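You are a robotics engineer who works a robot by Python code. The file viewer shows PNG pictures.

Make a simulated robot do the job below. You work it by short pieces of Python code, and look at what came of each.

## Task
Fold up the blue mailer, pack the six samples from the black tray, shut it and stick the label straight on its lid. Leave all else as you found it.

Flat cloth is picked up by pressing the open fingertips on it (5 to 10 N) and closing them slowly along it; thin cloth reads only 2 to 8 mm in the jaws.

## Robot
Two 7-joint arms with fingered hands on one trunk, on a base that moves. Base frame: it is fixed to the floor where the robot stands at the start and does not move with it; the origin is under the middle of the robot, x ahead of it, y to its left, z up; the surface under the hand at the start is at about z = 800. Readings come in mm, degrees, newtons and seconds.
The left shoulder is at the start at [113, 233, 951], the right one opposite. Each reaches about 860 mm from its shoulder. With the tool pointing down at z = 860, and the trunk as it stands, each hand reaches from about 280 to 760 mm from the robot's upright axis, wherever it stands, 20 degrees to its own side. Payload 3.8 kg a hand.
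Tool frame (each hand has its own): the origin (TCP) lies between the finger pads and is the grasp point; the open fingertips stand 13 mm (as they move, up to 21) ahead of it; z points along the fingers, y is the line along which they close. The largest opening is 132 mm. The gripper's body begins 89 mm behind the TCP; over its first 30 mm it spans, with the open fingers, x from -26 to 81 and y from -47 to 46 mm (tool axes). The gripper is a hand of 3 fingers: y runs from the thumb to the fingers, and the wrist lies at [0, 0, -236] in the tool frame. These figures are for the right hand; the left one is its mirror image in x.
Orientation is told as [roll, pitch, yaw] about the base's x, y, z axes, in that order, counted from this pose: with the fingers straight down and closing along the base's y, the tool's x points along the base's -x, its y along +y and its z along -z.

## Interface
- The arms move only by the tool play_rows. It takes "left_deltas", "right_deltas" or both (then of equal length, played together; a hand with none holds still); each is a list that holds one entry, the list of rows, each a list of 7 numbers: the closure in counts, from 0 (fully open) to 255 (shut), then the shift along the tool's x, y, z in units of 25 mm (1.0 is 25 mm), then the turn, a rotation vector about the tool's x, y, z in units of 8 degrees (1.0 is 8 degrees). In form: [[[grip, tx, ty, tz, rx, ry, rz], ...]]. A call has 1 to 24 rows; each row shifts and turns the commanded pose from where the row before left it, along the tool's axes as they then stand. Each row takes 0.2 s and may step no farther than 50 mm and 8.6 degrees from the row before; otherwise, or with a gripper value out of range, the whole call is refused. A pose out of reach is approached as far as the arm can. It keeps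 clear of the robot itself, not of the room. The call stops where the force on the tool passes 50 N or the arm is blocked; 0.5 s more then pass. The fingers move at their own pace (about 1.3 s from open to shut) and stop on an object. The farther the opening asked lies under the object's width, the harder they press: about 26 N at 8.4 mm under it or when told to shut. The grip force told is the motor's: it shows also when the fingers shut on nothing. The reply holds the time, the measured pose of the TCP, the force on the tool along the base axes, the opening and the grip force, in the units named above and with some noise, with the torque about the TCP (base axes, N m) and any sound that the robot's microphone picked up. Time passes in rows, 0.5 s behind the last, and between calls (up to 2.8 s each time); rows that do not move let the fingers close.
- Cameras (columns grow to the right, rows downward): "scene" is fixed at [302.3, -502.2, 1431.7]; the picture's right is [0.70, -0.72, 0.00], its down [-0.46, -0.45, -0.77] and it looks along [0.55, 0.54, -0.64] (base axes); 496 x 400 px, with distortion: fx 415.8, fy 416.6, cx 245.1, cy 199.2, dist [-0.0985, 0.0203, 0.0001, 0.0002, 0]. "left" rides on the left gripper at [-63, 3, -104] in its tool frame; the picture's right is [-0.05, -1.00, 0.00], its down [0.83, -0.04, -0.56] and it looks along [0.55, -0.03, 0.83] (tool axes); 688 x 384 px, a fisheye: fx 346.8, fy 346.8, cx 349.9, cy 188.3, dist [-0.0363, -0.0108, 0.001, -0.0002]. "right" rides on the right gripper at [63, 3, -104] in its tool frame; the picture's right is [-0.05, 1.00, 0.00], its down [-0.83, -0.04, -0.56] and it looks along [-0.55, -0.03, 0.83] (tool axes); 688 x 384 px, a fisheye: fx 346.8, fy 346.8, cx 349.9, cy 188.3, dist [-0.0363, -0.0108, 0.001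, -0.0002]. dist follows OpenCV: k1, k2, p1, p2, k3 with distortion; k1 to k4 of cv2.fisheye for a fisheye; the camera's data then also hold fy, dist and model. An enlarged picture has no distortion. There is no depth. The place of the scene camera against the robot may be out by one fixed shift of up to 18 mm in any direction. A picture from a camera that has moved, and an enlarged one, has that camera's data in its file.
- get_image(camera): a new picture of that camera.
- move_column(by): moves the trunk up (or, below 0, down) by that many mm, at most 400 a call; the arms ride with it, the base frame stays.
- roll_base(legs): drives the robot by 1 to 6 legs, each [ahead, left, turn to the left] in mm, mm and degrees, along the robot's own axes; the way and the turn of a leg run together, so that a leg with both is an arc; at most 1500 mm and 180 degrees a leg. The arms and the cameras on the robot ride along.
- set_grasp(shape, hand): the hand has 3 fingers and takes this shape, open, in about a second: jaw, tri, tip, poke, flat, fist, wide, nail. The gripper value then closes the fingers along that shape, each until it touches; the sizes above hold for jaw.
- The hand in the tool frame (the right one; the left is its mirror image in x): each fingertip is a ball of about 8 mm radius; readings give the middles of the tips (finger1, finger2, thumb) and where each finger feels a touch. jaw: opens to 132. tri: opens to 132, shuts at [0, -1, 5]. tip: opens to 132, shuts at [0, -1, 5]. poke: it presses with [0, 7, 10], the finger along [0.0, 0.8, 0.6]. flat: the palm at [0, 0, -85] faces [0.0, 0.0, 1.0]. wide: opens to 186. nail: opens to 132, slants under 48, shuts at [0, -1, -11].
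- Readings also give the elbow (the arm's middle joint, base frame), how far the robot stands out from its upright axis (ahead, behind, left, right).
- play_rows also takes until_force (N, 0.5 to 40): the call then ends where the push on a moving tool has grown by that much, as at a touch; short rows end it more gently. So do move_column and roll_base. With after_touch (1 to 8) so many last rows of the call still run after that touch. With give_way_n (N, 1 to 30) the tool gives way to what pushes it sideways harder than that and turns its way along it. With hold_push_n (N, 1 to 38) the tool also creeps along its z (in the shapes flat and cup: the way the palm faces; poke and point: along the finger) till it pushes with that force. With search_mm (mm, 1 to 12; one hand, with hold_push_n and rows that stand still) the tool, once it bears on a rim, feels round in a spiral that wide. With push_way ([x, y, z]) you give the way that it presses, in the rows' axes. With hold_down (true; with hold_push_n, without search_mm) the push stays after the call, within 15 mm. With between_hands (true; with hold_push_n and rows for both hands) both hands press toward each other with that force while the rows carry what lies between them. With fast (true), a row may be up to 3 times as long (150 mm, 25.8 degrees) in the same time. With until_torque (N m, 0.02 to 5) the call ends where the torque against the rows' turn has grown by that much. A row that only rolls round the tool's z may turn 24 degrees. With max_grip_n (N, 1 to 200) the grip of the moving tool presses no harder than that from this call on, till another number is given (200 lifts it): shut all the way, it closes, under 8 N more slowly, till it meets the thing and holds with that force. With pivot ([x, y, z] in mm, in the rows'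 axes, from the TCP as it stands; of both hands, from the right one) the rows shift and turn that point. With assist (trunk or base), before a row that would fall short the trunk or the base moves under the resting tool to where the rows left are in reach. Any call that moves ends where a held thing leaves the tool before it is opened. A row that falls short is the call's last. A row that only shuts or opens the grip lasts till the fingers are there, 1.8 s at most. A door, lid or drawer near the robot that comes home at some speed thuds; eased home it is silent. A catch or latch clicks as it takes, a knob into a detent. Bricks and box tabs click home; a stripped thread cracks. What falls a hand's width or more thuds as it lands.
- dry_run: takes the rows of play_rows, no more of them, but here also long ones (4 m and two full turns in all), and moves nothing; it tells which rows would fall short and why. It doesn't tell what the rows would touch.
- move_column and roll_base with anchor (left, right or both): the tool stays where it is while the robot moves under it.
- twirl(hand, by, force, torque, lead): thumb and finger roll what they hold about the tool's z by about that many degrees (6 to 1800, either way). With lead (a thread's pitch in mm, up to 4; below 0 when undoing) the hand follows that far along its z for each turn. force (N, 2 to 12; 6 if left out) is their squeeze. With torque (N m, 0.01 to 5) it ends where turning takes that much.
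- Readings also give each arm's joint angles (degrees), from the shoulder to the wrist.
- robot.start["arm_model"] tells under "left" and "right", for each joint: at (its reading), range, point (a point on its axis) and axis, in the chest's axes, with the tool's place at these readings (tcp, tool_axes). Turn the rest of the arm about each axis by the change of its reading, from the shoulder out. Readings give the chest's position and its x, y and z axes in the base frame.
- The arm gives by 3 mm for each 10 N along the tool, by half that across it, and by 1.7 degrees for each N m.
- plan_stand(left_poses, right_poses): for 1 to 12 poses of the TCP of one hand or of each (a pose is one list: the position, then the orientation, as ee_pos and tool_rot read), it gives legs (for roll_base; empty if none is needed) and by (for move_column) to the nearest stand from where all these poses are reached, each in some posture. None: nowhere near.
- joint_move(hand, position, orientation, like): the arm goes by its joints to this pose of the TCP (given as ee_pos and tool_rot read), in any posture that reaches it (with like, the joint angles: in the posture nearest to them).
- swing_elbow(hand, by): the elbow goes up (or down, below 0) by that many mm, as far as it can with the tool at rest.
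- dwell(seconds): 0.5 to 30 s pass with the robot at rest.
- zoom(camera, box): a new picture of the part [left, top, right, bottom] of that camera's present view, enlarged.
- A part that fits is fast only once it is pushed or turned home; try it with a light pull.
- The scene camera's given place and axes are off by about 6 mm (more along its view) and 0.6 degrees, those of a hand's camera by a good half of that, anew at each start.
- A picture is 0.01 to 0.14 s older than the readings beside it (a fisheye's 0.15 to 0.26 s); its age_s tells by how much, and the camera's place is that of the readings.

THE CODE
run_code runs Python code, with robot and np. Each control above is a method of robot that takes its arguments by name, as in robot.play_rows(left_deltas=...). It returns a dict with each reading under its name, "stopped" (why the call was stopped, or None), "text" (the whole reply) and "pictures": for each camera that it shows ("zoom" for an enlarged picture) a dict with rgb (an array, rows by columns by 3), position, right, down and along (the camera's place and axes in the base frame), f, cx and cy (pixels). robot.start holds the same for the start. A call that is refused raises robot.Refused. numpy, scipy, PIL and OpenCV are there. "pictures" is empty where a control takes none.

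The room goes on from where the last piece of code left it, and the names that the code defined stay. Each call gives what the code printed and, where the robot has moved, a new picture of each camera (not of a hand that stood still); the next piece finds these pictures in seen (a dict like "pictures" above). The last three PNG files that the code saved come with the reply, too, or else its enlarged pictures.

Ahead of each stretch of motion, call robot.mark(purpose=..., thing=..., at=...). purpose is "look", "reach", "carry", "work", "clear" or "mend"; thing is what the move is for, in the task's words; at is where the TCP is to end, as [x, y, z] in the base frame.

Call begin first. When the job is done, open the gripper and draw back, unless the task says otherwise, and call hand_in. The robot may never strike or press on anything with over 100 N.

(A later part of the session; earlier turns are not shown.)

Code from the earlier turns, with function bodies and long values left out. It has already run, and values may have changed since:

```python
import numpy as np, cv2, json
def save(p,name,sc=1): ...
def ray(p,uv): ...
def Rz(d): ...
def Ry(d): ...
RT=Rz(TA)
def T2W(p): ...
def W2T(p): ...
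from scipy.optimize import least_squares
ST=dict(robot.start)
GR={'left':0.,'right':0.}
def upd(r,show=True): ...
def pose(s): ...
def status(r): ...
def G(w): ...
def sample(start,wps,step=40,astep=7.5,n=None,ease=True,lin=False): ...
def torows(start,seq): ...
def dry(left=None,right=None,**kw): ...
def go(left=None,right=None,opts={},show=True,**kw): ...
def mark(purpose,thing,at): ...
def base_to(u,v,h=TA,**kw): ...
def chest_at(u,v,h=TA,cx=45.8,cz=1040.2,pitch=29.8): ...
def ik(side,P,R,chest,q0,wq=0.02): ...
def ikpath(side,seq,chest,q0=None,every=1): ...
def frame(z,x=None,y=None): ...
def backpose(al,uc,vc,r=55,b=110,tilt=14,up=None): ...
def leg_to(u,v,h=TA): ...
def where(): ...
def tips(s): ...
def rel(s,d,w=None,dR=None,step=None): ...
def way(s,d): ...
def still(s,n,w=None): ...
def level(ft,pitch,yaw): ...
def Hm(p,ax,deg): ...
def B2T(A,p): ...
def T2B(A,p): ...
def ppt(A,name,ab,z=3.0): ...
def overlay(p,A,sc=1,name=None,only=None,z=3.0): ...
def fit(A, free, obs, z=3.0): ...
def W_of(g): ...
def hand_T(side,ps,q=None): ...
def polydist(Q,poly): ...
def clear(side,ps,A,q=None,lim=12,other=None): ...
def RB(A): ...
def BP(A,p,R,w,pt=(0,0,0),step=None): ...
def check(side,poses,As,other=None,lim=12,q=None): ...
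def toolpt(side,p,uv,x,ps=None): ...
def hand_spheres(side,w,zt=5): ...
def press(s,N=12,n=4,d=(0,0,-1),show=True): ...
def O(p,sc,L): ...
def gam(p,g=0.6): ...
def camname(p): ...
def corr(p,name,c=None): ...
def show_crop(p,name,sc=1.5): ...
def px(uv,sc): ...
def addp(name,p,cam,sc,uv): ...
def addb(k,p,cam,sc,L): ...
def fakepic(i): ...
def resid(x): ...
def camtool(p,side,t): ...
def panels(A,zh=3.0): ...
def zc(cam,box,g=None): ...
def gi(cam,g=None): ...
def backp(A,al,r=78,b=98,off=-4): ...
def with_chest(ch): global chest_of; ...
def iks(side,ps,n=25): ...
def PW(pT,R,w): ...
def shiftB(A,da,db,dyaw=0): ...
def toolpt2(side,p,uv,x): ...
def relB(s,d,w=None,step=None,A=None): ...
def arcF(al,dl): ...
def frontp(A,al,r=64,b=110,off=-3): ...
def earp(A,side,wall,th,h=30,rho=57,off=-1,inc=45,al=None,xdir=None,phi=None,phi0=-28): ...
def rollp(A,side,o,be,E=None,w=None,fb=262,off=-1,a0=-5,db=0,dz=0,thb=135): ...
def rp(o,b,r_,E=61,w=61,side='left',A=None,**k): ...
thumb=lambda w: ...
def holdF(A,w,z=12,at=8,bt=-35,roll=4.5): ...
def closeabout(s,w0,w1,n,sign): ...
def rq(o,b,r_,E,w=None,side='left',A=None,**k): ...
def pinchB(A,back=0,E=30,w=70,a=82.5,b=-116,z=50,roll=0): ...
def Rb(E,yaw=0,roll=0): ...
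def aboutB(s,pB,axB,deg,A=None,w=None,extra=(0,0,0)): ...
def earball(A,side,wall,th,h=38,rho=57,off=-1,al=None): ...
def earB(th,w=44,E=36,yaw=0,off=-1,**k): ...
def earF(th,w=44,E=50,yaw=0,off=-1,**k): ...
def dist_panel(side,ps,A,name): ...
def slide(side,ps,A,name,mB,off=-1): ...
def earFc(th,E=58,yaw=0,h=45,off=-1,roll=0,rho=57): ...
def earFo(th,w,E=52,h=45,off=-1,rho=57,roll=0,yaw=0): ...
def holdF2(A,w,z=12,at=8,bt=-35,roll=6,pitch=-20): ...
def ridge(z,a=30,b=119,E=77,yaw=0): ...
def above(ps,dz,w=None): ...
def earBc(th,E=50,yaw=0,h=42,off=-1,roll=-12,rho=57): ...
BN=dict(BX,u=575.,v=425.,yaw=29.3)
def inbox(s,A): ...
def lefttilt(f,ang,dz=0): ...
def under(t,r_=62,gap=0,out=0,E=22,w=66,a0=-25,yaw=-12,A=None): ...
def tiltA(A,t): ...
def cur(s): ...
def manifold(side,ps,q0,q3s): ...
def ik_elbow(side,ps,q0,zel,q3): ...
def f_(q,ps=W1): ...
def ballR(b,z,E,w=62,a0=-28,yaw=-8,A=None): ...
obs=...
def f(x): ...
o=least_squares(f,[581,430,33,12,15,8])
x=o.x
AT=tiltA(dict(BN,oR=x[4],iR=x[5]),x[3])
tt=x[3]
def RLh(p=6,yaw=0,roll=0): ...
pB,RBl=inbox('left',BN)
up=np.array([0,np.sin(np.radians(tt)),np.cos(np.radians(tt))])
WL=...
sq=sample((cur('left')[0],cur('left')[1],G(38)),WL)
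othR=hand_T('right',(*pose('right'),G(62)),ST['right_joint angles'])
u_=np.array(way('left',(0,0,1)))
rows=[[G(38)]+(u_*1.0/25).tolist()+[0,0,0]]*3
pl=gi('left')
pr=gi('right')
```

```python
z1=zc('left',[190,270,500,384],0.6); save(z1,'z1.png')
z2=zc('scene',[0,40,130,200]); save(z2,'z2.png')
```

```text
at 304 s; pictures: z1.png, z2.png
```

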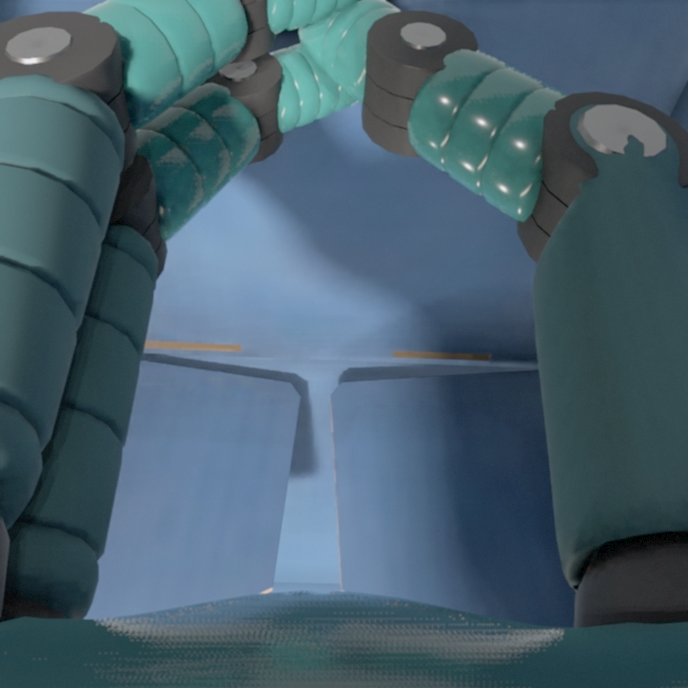

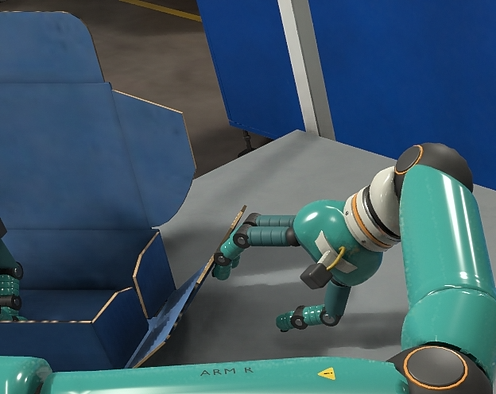

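```python
obs=O(z1,1,[('base',(-26.8,-118.5),(240,347)),('base',(26.8,-118.5),(395,353)),('base',(59.6,-118.5),(490,356)),('eFR',(-88,-198.7),(299,394)),('eFR',(-138.5,-198.7),(273,589)),('eBR',(88,-198.7),(332,396)),('eBR',(138.5,-198.7),(343,590))])+O(pl,2,[('F',(-146,0),(160,588))])+O(pr,2,[('iR',(-76,-279,1.5),(1033,53)),('iR',(-58,-279,1.5),(1029,150)),('iR',(76,-279,0),(935,622)),('lid',(315,-114),(1252,517)),('wR',(285,-179),(1193,627)),('tuck',(384,-90),(1352,535))])
A=fit(dict(BN,oR=38,iR=18),['u','v','yaw','oR','iR','eFR','eBR'],obs)
BX=dict(A); 
seqR=[(48,20,60,42,64),(62,22,61,50,66),(78,26,62,57,66),(88,36,62,61,66),(89,52,62,61,66),(89,70,61,61,68),(89,90,60,62,72),(89,105,59,64,None),(90,120,58,69,None),(90,135,58,75,None),(90,148,58,80,None)]
def rqR(o,b,r_,E,w=None,a0=-34,A=None,tilt=0,**k):
    ps=rollp(A or BX,'right',o,b,fb=206+r_,E=E,w=w,off=-.5,a0=a0,**k); return ps
PRr=[rqR(*s) for s in seqR]
othL=hand_T('left',(*pose('left'),G(0)),ST['left_joint angles'])
print(T2B(BX,W2T(pose('right')[0])),T2B(BX,tips('right')).round())
check('right',PRr,[dict(BX,oR=s[0],iR=s[1],eFR=90,eBR=90) for s in seqR],lim=8,other=othL)
r=dry(right=PRr)
```

```text
{'u': 578.2, 'v': 427.5, 'yaw': 32.1, 'oR': 35.3, 'iR': 24.2, 'eFR': 86.1, 'eBR': 88.5} res [2.3 2.5 2.4 1.1 0.4 0.8 1.5 4.9 1.4 0.2 0.3 6.5 2.8 4.7]
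[ -23.74362807 -262.27196161   64.8       ] [[ -33. -235.   96.]
 [ -10. -238.   94.]
 [ -26. -282.   29.]]
0 [ -34. -241.   90.]  [55, 82, -13, 95, 127, -83, -68] ['iR/f+tip -1']
1 [ -34. -213.  112.]  [65, 82, -18, 101, 121, -85, -56] ['iR/f+tip -1']
2 [ -34. -172.  127.]  [77, 78, -24, 106, 114, -89, -44] ['iR/f-tip -1']
3 [ -34. -138.  126.]  [84, 73, -29, 109, 109, -90, -36] ['iR/f+tip -1']
4 [ -34. -120.  116.]  [84, 71, -30, 110, 107, -89, -34] ['iR/f+tip -1']
5 [ -34. -108.   99.]  [83, 69, -32, 111, 105, -87, -33] ['oR/thtip 6', 'sR/thtip 7', 'iR/f-tip -1']
6 [ -34. -103.   78.]  [82, 68, -33, 112, 102, -86, -32] ['eFR/thtip 7', 'oR/thtip 3', 'iR/f+tip -0']
7 [ -34. -100.   65.]  [82, 67, -35, 112, 99, -86, -31] ['eFR/thtip 2', 'oR/thtip -1', 'oR/th 7', 'iR/f-tip -1']
8 [ -34. -101.   53.]  [85, 65, -38, 112, 96, -89, -29] ['eFR/thtip 2', 'oR/thtip -1', 'oR/th 7', 'iR/f-tip -0']
9 [ -34. -104.   43.]  [88, 64, -42, 112, 93, -93, -26] ['eFR/thtip 2', 'eFR/th 7', 'oR/thtip -0', 'oR/th 5', 'iR/f+tip -1']
10 [ -34. -108.   37.]  [90, 62, -45, 112, 90, -96, -25] ['eFR/thtip 2', 'eFR/th 5', 'oR/thtip -1', 'oR/th 3', 'iR/f-tip -1', 'iR/f- 7']
dry 10 rows: every row is in reach
right fingertips at the last pose, as now bent (base frame): [[480.0, 471.0, 840.0], [498.0, 488.0, 840.0], [545.0, 424.0, 827.0]]
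at 304 s; pictures: scene
```

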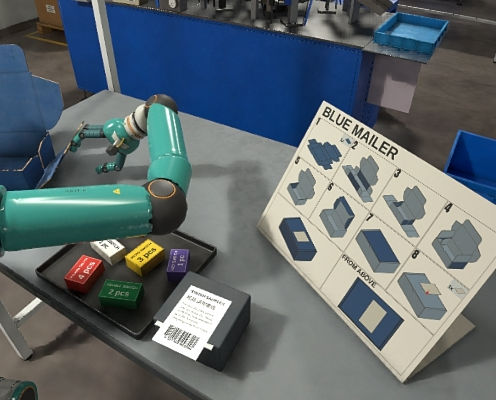

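```python
BX=shiftB(BX,0,1.5,0)
seqR=[(45,27,59,43,64),(60,29,60,51,66),(77,30,61,57,66),(88,36,62,61,66),(88,52,62,61,66),(88,70,61,61,68),(88,90,60,62,72),(89,105,59,64,None),(90,120,58,69,None),(90,135,58,75,None),(90,148,58,80,None)]
PRr=[rqR(*s) for s in seqR]
mark('work','blue mailer: right side wall',PRr[-1][0])
go(right=PRr[:5],step=22)
print(T2B(BX,tips('right')).round(1))
z1=zc('left',[190,270,500,384],0.6); save(z1,'z1.png')
pr=gi('right'); overlay(pr,dict(BX,oR=88,iR=52),2,'ov2.png')
```

```text
t 306.6 stopped: None
  > right_touch: [[10.2, 42.4, 13.9], [-12.9, 42.0, 14.3], -]
  > right joints allow a turn about the tool's z of: [210.0, -140.0]
  L T [567.4 447.8 814.4] rpyT [ -0.3   2.7 122.7] F_T [-3.8  0.9 18.4] w 0.0 gf 26.0 q [113, 39, -72, 92, 89, -89, -99]
  R T [614.9 306.7 917.6] rpyT [28.7 -0.2 31.8] F_T [ 0.2 -0.6  0.7] w 65.1 gf 0.1 q [85, 72, -32, 110, 108, -88, -34]
[[ -45.   -84.6  132.4]
 [ -20.9  -85.5  132.4]
 [ -33.4 -158.4   93.8]]
at 307 s; pictures: scene, right, z1.png, ov2.png
```

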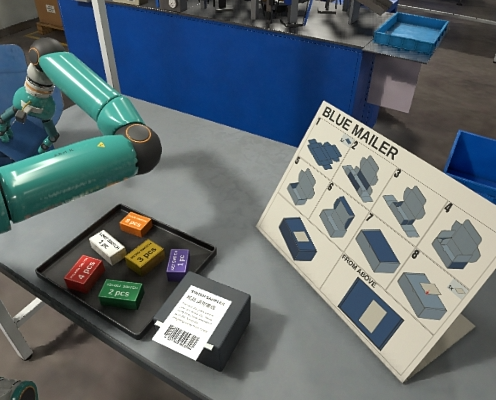

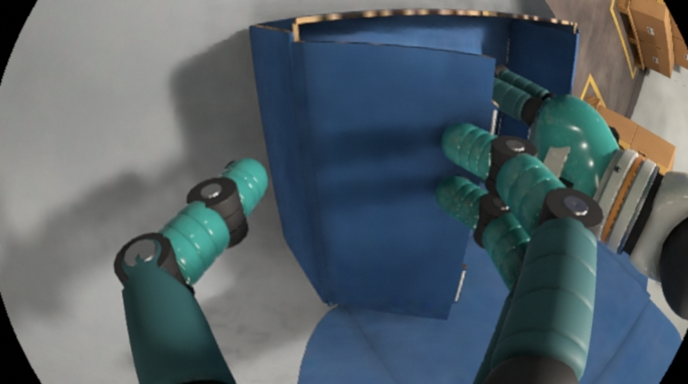

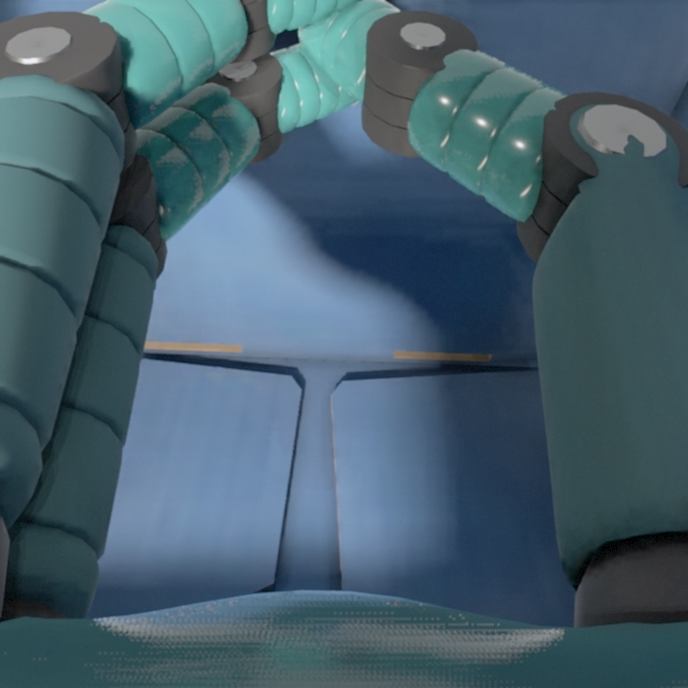

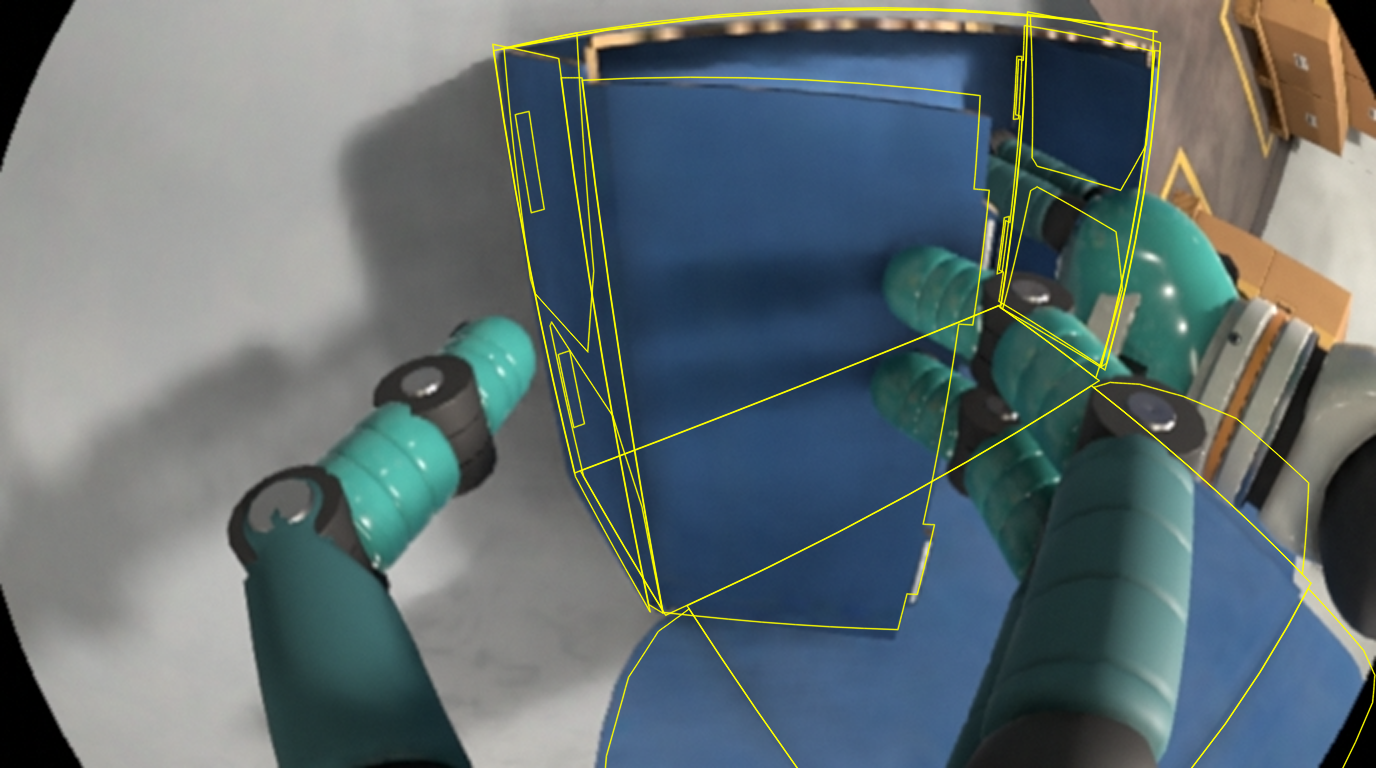

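```python
go(right=PRr[5:],step=12,astep=4,opts=dict(until_force=8),ease=False)
print(T2B(BX,tips('right')).round(1))
z1=zc('left',[190,270,500,384],0.6); save(z1,'z1.png')
pr=gi('right'); overlay(pr,dict(BX,oR=90,iR=148),2,'ov2.png')
```

```text
t 309.7 stopped: stopped in row 6 (right hand): the force on the tool changed by as much as was asked; the commanded pose now lies on the row's line, as far along as the tool got
  > right_touch: [[13.9, 37.1, 12.9], [-10.0, 37.3, 12.9], [-0.7, -31.4, 7.1]]
  > right joints allow a turn about the tool's z of: [200.0, -140.0]
  > stopped in row 6 (right hand): the force on the tool changed by as much as was asked; the commanded pose now lies on the row's line, as far along as the tool got
  L T [567.5 447.8 814.4] rpyT [ -0.2   2.7 122.6] F_T [-3.9  0.6 17.8] w 0.0 gf 25.9 q [113, 39, -72, 92, 89, -89, -99]
  R T [602.3 323.3 867. ] rpyT [26.  -0.2 32.2] F_T [0.1 0.2 0.1] w 59.4 gf 3.4 q [83, 68, -36, 112, 100, -86, -31]
[[ -47.7  -66.2   77.8]
 [ -22.3  -66.6   79. ]
 [ -34.9 -135.1   46. ]]
at 310 s; pictures: scene, right, z1.png, ov2.png
```

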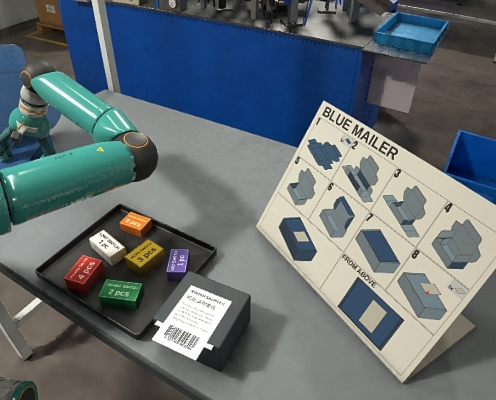

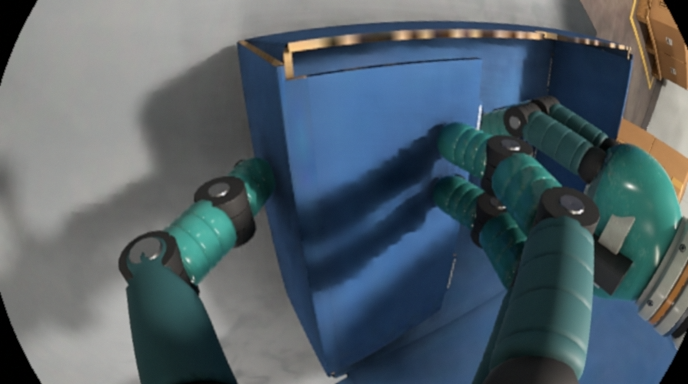

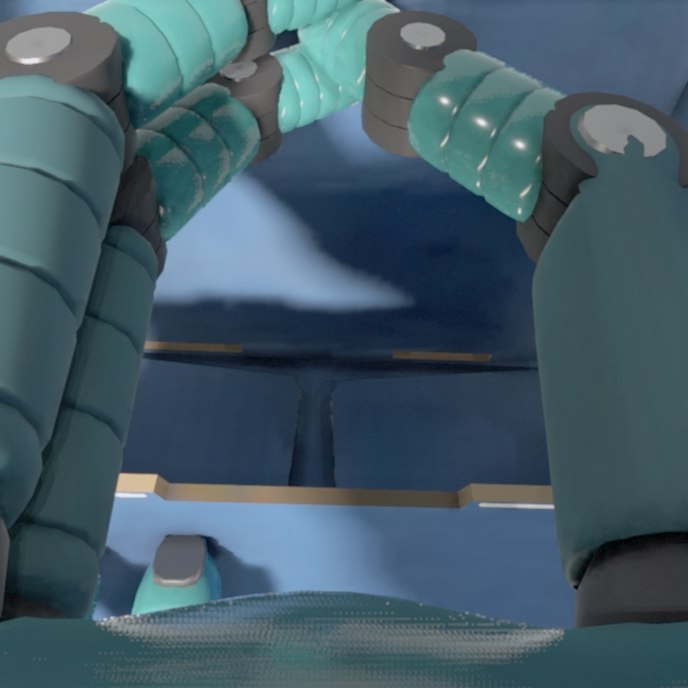

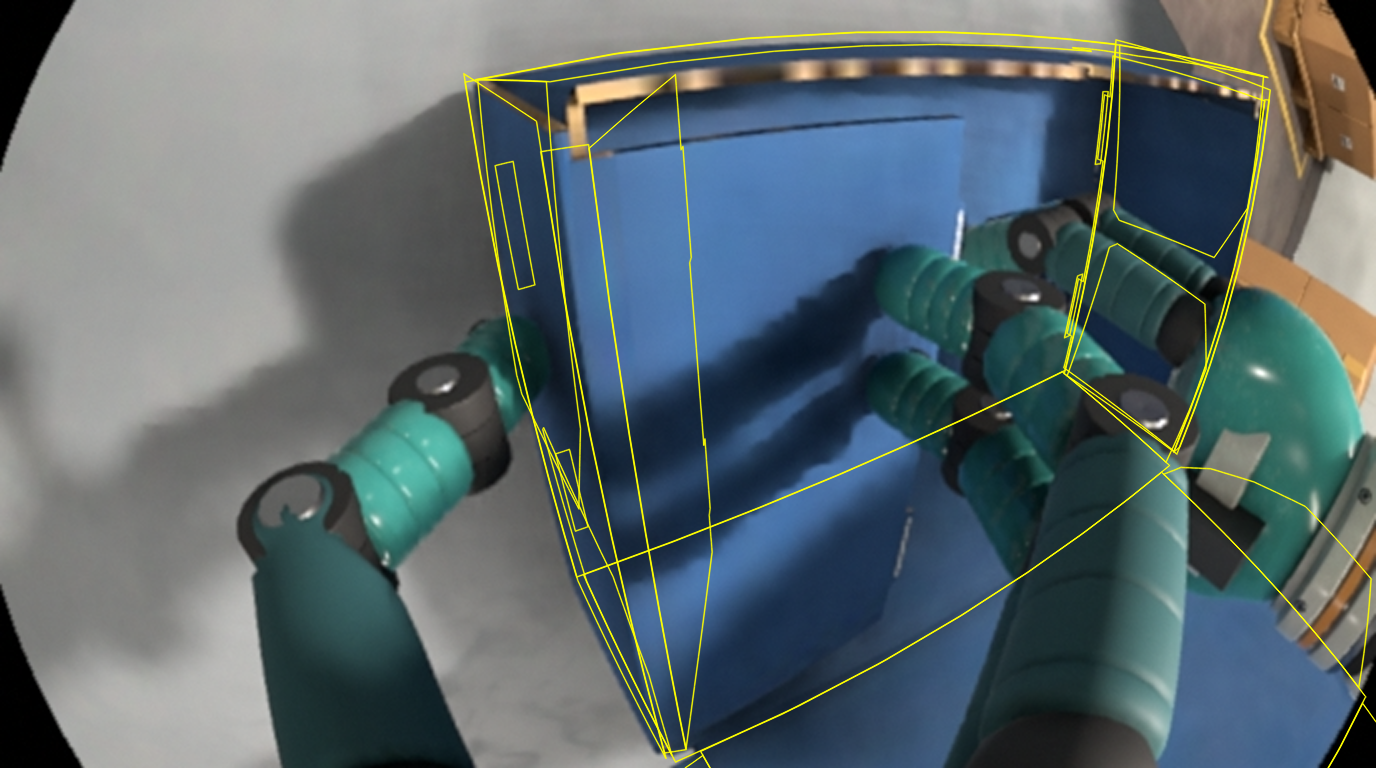

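```python
seq2=[(90,120,58,69,None),(90,135,58,75,None),(90,150,57,82,None)]
P2=[rqR(*s,thb=135.5) for s in seq2]
sq=sample(cur('right'),P2,step=7,astep=4,ease=False)
gr=[GR['right']]+[p[2] for p in sq]
sq=[(p[0],p[1],g) for p,g in zip(sq,gr[:-1])]+[sq[-1]]
rows=torows(cur('right'),sq); print(len(rows))
r=upd(robot.play_rows(right_deltas=[rows])); GR['right']=rows[-1][0]
print(T2B(BX,tips('right')).round(1),T2B(BX,W2T(pose('right')[0])))
z1=zc('left',[190,270,500,384],0.6); save(z1,'z1.png')
```

```text
7
t 312.0 stopped: None
  > left_touch: [[-11.0, -0.2, 6.2], -, -]
  > right_touch: [[11.4, 21.6, 7.3], [-10.8, 19.1, 7.2], [0.4, -18.9, 3.8]]
  > right joints allow a turn about the tool's z of: [190.0, -140.0]
  L T [567.5 447.8 814.4] rpyT [ -0.2   2.6 122.6] F_T [-3.6  1.1 18.7] w 0.0 gf 26.7 q [113, 39, -72, 92, 89, -89, -99]
  R T [607.6 316.9 839.4] rpyT [ 8.  -0.1 32.2] F_T [ 1.9 -1.8  0. ] w 38.3 gf 5.8 q [92, 62, -47, 112, 90, -97, -24]
[[ -46.6  -84.    37.7]
 [ -22.1  -85.1   38.1]
 [ -33.1 -135.4   32.4]] [ -33.88006748 -110.78094032   38.7       ]
at 312 s; pictures: scene, right, z1.png
```

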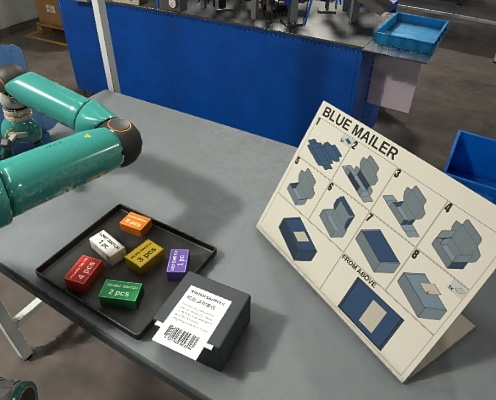

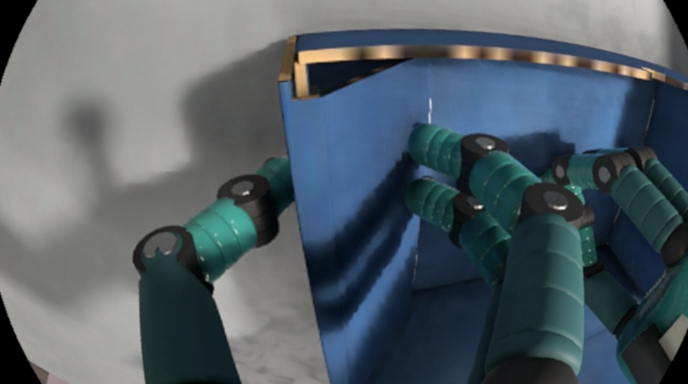

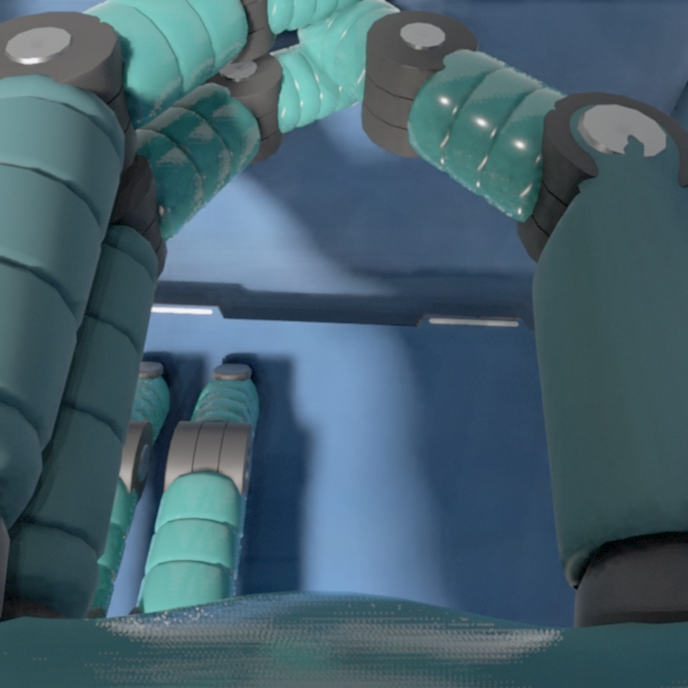

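```python
e=np.radians(89); Rf=Ry(-15)@frame([0,np.cos(e),-np.sin(e)],x=[-1,0,0])
tgt=BP(BX,[-31,-121,24],Rf,0,pt=(0,0,4))
print(clear('right',(tgt[0],tgt[1],G(8)),dict(BX,oR=90,iR=180,eFR=90,eBR=90),lim=15))
sq=sample(cur('right'),[tgt],n=8,ease=False)
ws=[32,26,20,13,6,0,0,0]
sq=[(p[0],p[1],G(w)) for p,w in zip(sq,ws)]; rows=torows(cur('right'),sq+[sq[-1]]*2)
r=upd(robot.play_rows(right_deltas=[rows])); GR['right']=255
print(T2B(BX,tips('right')).round(1),T2B(BX,W2T(pose('right')[0])))
z1=zc('left',[230,310,450,384],0.6); save(z1,'z1.png')
```

```text
['base/f+tip 9', 'eFR/thtip -1', 'eFR/th 5', 'oR/thtip -4', 'oR/th 2', 'iR/f+tip -3', 'iR/f- 2', 'table/f+tip 12']
t 314.5 stopped: None
  > left_mean force: [-2.01, 0.33, 17.77]
  > right_mean force: [-1.47, -3.65, 12.8]
  > right_touch: [[11.2, 12.2, 4.0], [-10.8, 11.3, 5.1], [0.8, -11.1, 2.4]]
  > right joints allow a turn about the tool's z of: [190.0, -160.0]
  L T [567.5 447.8 814.3] rpyT [ -0.3   2.6 122.7] F_T [-3.4  0.9 17.3] w 0.0 gf 25.9 q [113, 39, -72, 92, 89, -89, -99]
  R T [611.3 310.6 833.5] rpyT [  1.8 -14.6  31.8] F_T [-1.1 -3.3 13.4] w 25.1 gf 25.9 q [92, 64, -50, 125, 75, -97, -15]
[[ -45.8 -100.9   27.7]
 [ -21.1 -101.8   32.6]
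 [ -33.4 -134.4   30. ]] [ -34.09848964 -118.13296669   32.8       ]
at 315 s; pictures: scene, right, z1.png
```

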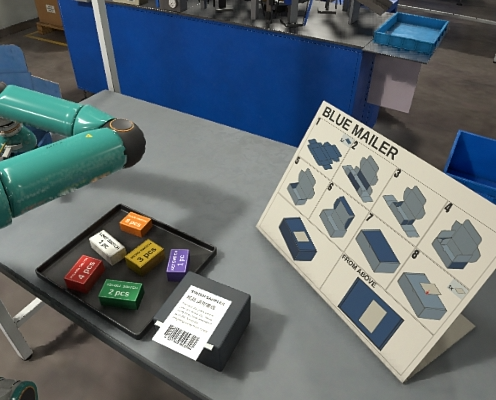

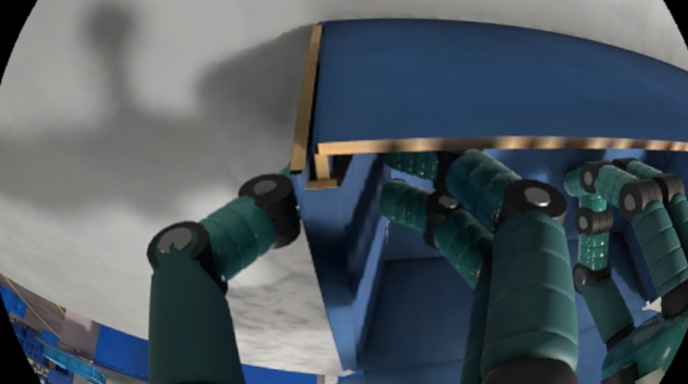

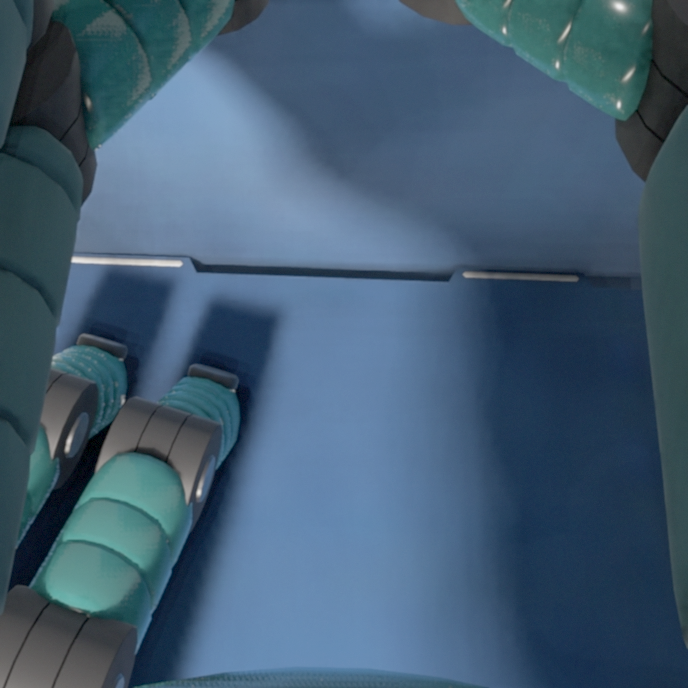

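```python
z2=zc('right',[270,120,380,210],0.6); save(z2,'z2.png')
z3=zc('left',[350,300,430,360],0.5); save(z3,'z3.png')
```

```text
at 315 s; pictures: z2.png, z3.png
```

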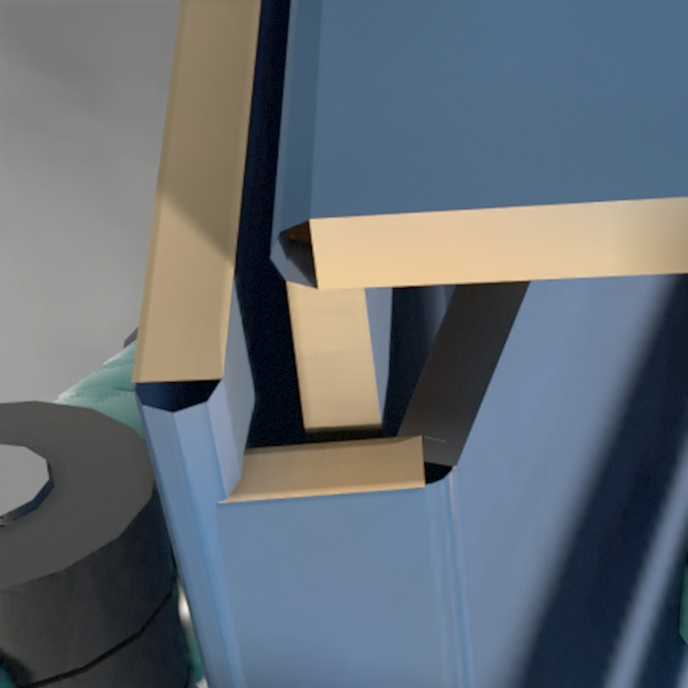

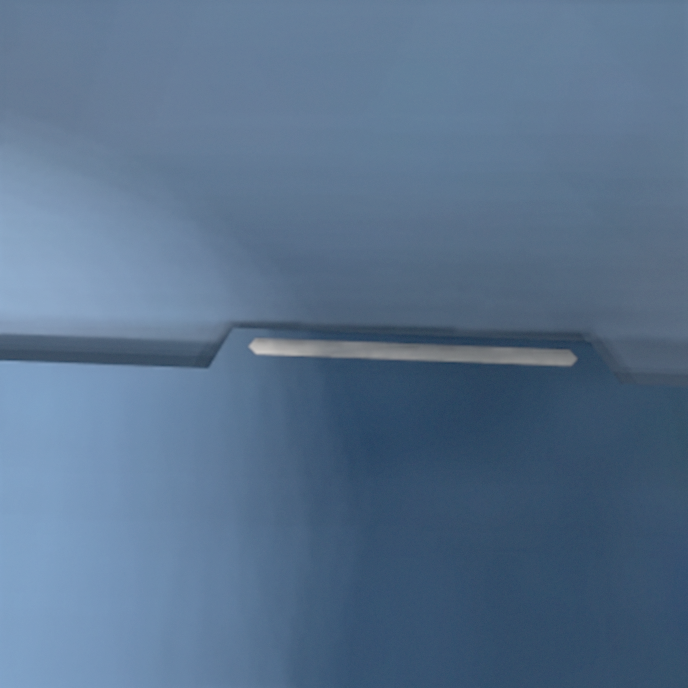

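```python
u_=np.array(way('right',(0,0,1))); o_=np.array(way('right',RB(BX)@np.array([0,-1.,0])))
rows=[[255]+((u_*2.0+o_*0.2)/25).tolist()+[0,0,0]]*4+[[255,0,0,0,0,0,0]]*2
r=upd(robot.play_rows(right_deltas=[rows]))
print(T2B(BX,tips('right')).round(1),T2B(BX,W2T(pose('right')[0])))
z2=zc('right',[270,120,380,210],0.6); save(z2,'z2.png')
z3=zc('left',[350,300,430,360],0.5); save(z3,'z3.png')
```

```text
t 315.8 stopped: None
  > left_mean force: [-3.39, 0.47, 18.01]
  > right_mean force: [-1.36, -2.22, 0.13]
  > right_touch: [[11.7, 12.7, 4.3], [-10.0, 9.7, 4.5], [-0.6, -10.8, 2.2]]
  > right joints allow a turn about the tool's z of: [190.0, -160.0]
  L T [567.9 447.9 814.3] rpyT [ -0.2   2.6 122.7] F_T [-2.7  0.2 17.8] w 0.0 gf 25.9 q [113, 39, -72, 92, 89, -89, -99]
  R T [612.1 310.3 833.7] rpyT [  1.5 -14.3  31.9] F_T [-3.1 -2.6  0.3] w 23.3 gf 26.3 q [92, 64, -50, 125, 75, -97, -15]
[[ -45.3 -101.6   27.9]
 [ -20.6 -102.5   32.6]
 [ -33.4 -134.6   30.9]] [ -33.5402399  -118.84595843   33.        ]
at 316 s; pictures: scene, z2.png, z3.png
```

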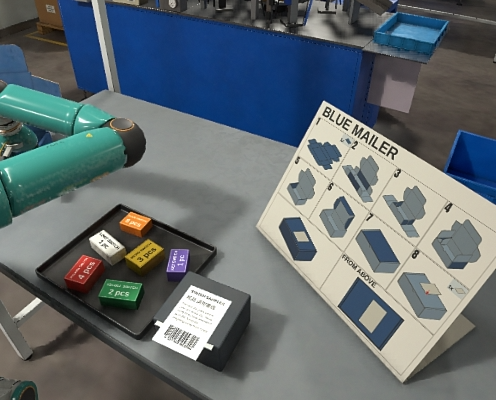

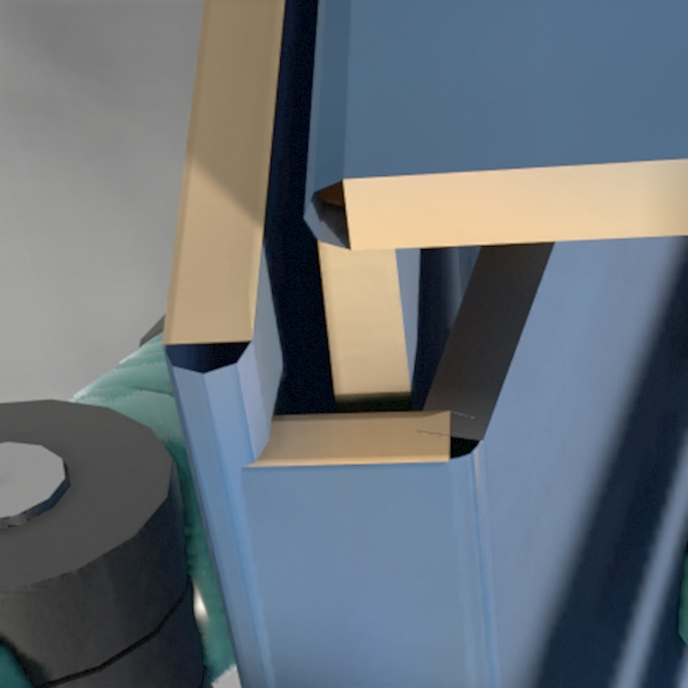

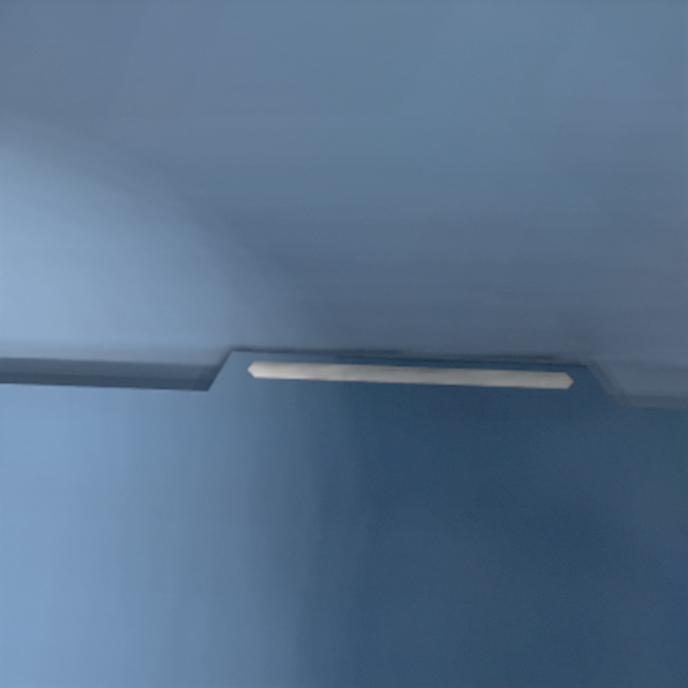

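```python
cR=T2B(BX,W2T(pose('right')[0]+pose('right')[1]@np.array([0,0,4.])))
P,R=pose('right'); ax=R.T@(RT@RB(BX)@np.array([1.,0,0]))
u_=np.array(way('right',(0,0,1))); o_=np.array(way('right',RB(BX)@np.array([0,-1.,0])))
rows=[[255]+((u_*1.0+o_*0.7)/25).tolist()+(ax*2.5/8).tolist()]*4+[[255,0,0,0,0,0,0]]*2
r=upd(robot.play_rows(right_deltas=[rows]))
print(T2B(BX,tips('right')).round(1),T2B(BX,W2T(pose('right')[0])))
z2=zc('right',[240,110,380,220],0.6); save(z2,'z2.png')
z3=zc('left',[350,300,430,360],0.5); save(z3,'z3.png')
```

```text
t 318.9 stopped: None
  > left_mean force: [-3.67, 1.33, 19.48]
  > right_mean force: [2.7, -3.13, -1.79]
  > right_touch: [[11.1, 5.0, 3.5], [-13.1, 5.6, 2.8], [-0.3, -4.0, 3.2]]
  > right joints allow a turn about the tool's z of: [200.0, -150.0]
  L T [569.5 448.4 814.9] rpyT [ -0.3   2.6 122.6] F_T [-3.3  1.3 19.1] w 0.0 gf 25.9 q [113, 40, -72, 92, 89, -89, -99]
  R T [615.3 305.8 835.9] rpyT [ 10.6 -14.5  29.4] F_T [ 1.9 -3.8 -2. ] w 11.8 gf 26.2 q [86, 70, -44, 126, 78, -88, -19]
[[ -43.2 -113.    30. ]
 [ -20.4 -113.7   36.6]
 [ -31.9 -133.8   31.5]] [ -33.24372185 -124.29408445   35.2       ]
at 319 s; pictures: scene, right, z2.png, z3.png
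```

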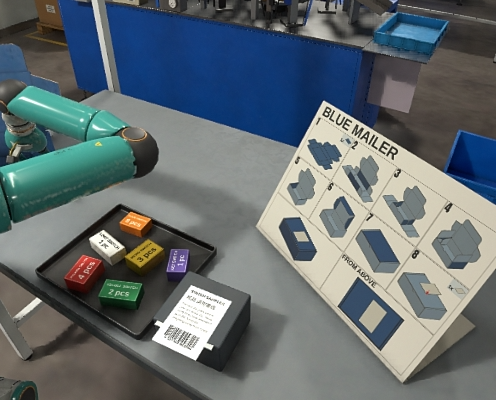

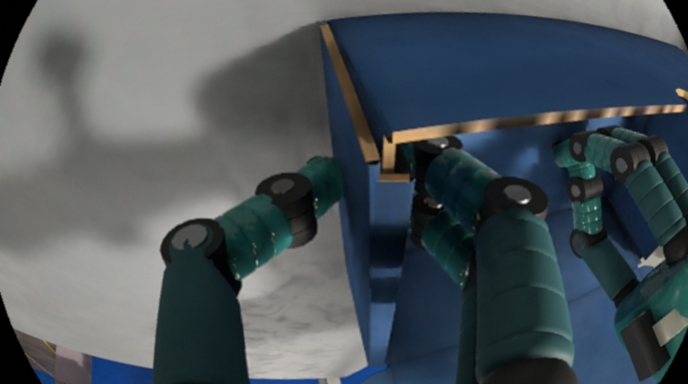

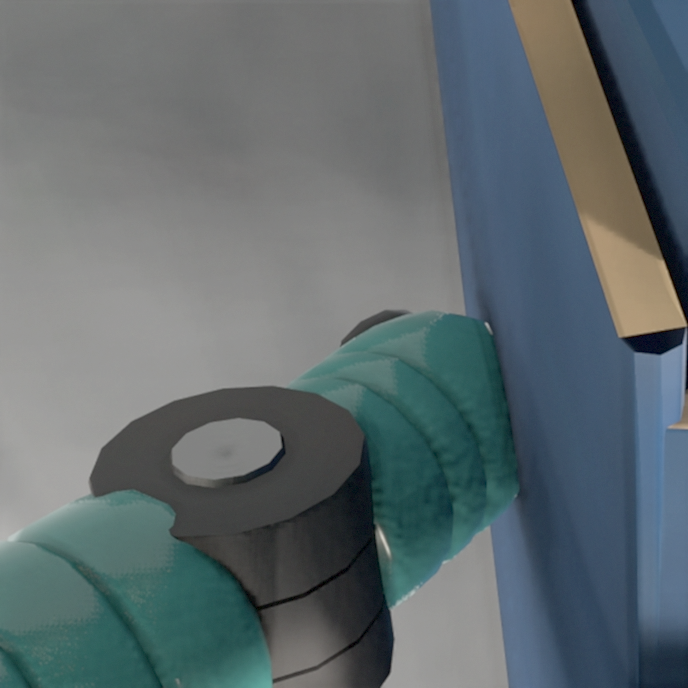

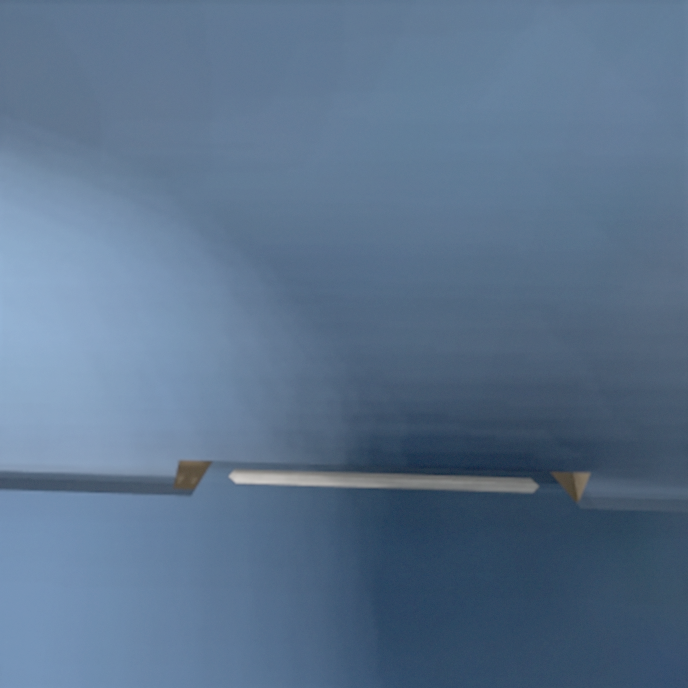

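```python
P,R=pose('right'); ax=R.T@(RT@RB(BX)@np.array([1.,0,0]))
u_=np.array(way('right',(0,0,1))); o_=np.array(way('right',RB(BX)@np.array([0,-1.,0])))
rows=[[255]+((-u_*1.8-o_*0.4)/25).tolist()+(-ax*3.0/8).tolist()]*5+[[255,0,0,0,0,0,0]]*2
r=upd(robot.play_rows(right_deltas=[rows]))
print(T2B(BX,tips('right')).round(1),T2B(BX,W2T(pose('right')[0])))
z3=zc('left',[350,300,430,360],0.5); save(z3,'z3.png')
```

```text
t 320.4 stopped: None
  > left_mean force: [-2.23, 1.77, 18.2]
  > right_mean force: [2.23, -5.98, 5.77]
  > right_touch: [[12.6, 5.1, 3.0], [-11.9, 4.7, 3.0], [0.4, -5.0, 2.8]]
  > right joints allow a turn about the tool's z of: [190.0, -160.0]
  L T [569.5 448.4 814.5] rpyT [ -0.4   2.5 122.6] F_T [-1.8  1.9 17.4] w 0.0 gf 26.0 q [113, 39, -72, 92, 89, -89, -99]
  R T [615.1 306.8 836. ] rpyT [ -4.  -15.1  33.2] F_T [ 0.1 -6.7  5.9] w 11.9 gf 25.4 q [94, 62, -52, 124, 73, -102, -14]
[[ -44.  -114.4   28.6]
 [ -20.4 -114.4   35.2]
 [ -31.9 -134.5   34.8]] [ -32.88056178 -123.37859837   35.3       ]
at 320 s; pictures: scene, right, z3.png
```

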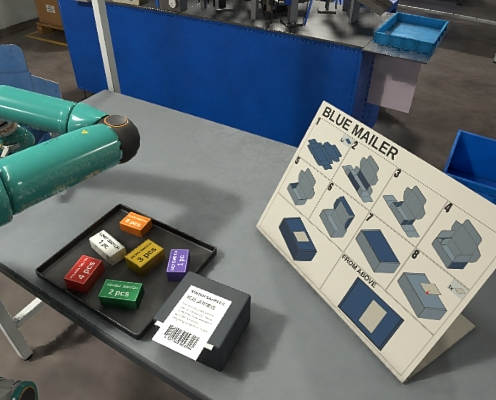

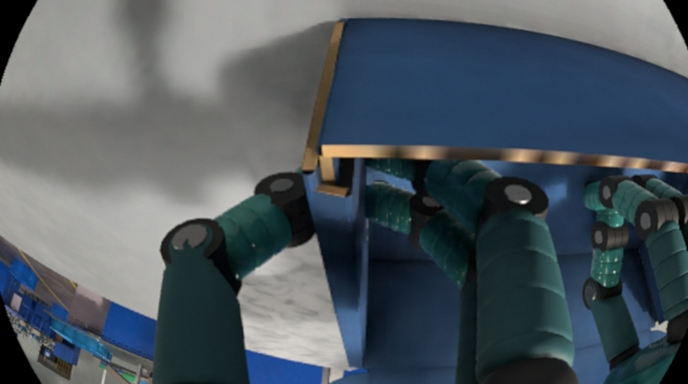

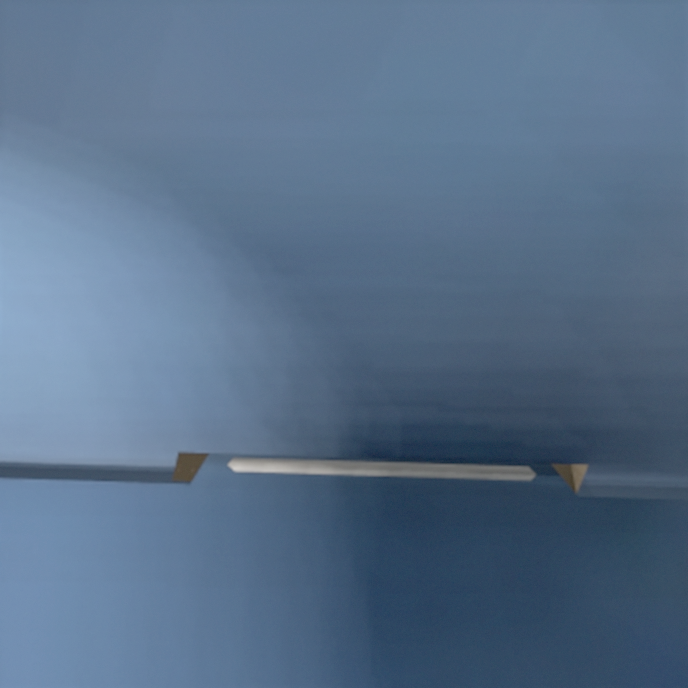

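```python
BX=shiftB(BX,0,-2.5,0); BX.update(oR=90,iR=180,eFR=90,eBR=90)
def ridgeL(z,a=36,b=-119.5,p=13): return BP(BX,[a,b,z],RLh(p,0,2),0,pt=(0,-3,3))
WL=[BP(BX,[8,15,70],RLh(5),0),BP(BX,[28,-35,122],RLh(9),0),BP(BX,[33,-100,124],RLh(12,0,2),0),ridgeL(104)]
othR=hand_T('right',(*pose('right'),G(8)),ST['right_joint angles'])
check('left',sample(cur('left'),WL,step=35)+[ridgeL(88)],BX,lim=14,other=othR)
r=dry(left=WL+[ridgeL(85)])
```

```text
0 [ 4. 22. 26.]  [114, 40, -71, 92, 90, -90, -100] ['base/f-tip 12']
1 [ 7. 18. 59.]  [116, 40, -68, 91, 93, -92, -101] []
2 [12.  7. 87.]  [118, 39, -67, 88, 95, -93, -102] []
3 [ 22. -16. 114.]  [121, 36, -65, 81, 96, -94, -104] []
4 [ 30. -43. 123.]  [123, 32, -65, 75, 96, -93, -106] []
5 [ 32. -77. 124.]  [125, 26, -65, 67, 96, -92, -108] ['HAND f+/palm 27']
6 [  33. -107.  121.]  [126, 21, -65, 60, 96, -91, -110] ['HAND f+/wrist 24']
7 [  33. -119.  107.]  [125, 20, -66, 59, 95, -89, -110] ['HAND f-/palm 22']
8 [  33. -119.   91.]  [123, 20, -66, 60, 95, -88, -110] ['lid/th 13', 'eBR/thtip 1', 'oR/thtip 2', 'sR/thtip -1', 'iR/thtip 0', 'wR/th 13', 'HAND f+/palm 19']
dry 8 rows: every row is in reach
left fingertips at the last pose, as now bent (base frame): [[561.0, 497.0, 882.0], [578.0, 481.0, 887.0], [570.0, 490.0, 886.0]]
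at 320 s; pictures: scene
```

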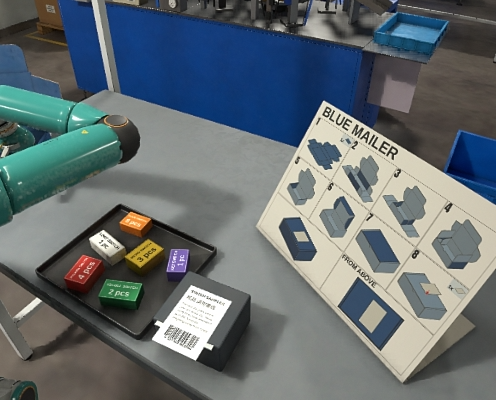

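```python
i_=np.array(way('right',RB(BX)@np.array([0,-1.,0])))
r=upd(robot.play_rows(right_deltas=[[[255]+(-i_*0/25).tolist()+[0,0,0]]],max_grip_n=12),False)
WL[-1]=ridgeL(108)
mark('reach','blue mailer: top of the right wall',WL[-1][0])
go(left=WL,step=35)
print(T2B(BX,tips('left')).round(1),T2B(BX,tips('right')).round(1))
pl=gi('left'); overlay(pl,BX,2,'ov.png')
```

```text
t 323.1 stopped: None
  > right_touch: [[11.8, 5.1, 4.0], [-10.5, 5.3, 3.7], [0.4, -5.6, 1.0]]
  > left joints allow a turn about the tool's z of: [60.0, -280.0]
  > heard: click, click
  L T [669.3 342.5 910. ] rpyT [  2.5  13.4 122.3] F_T [-0.1 -1.4 -0.5] w 0.0 gf 25.9 q [124, 20, -64, 59, 95, -90, -110]
  R T [615.8 309.  834.3] rpyT [ -4.  -15.3  33.1] F_T [-0.3 -3.   5.2] w 10.8 gf 11.8 q [94, 61, -52, 124, 72, -102, -14]
[[  29.8 -108.9  103.6]
 [  31.4 -130.7  109.1]
 [  32.4 -119.8  108.8]] [[ -41.8 -109.    26. ]
 [ -18.3 -108.6   31.3]
 [ -29.6 -130.4   30.7]]
at 323 s; pictures: scene, left, ov.png
```

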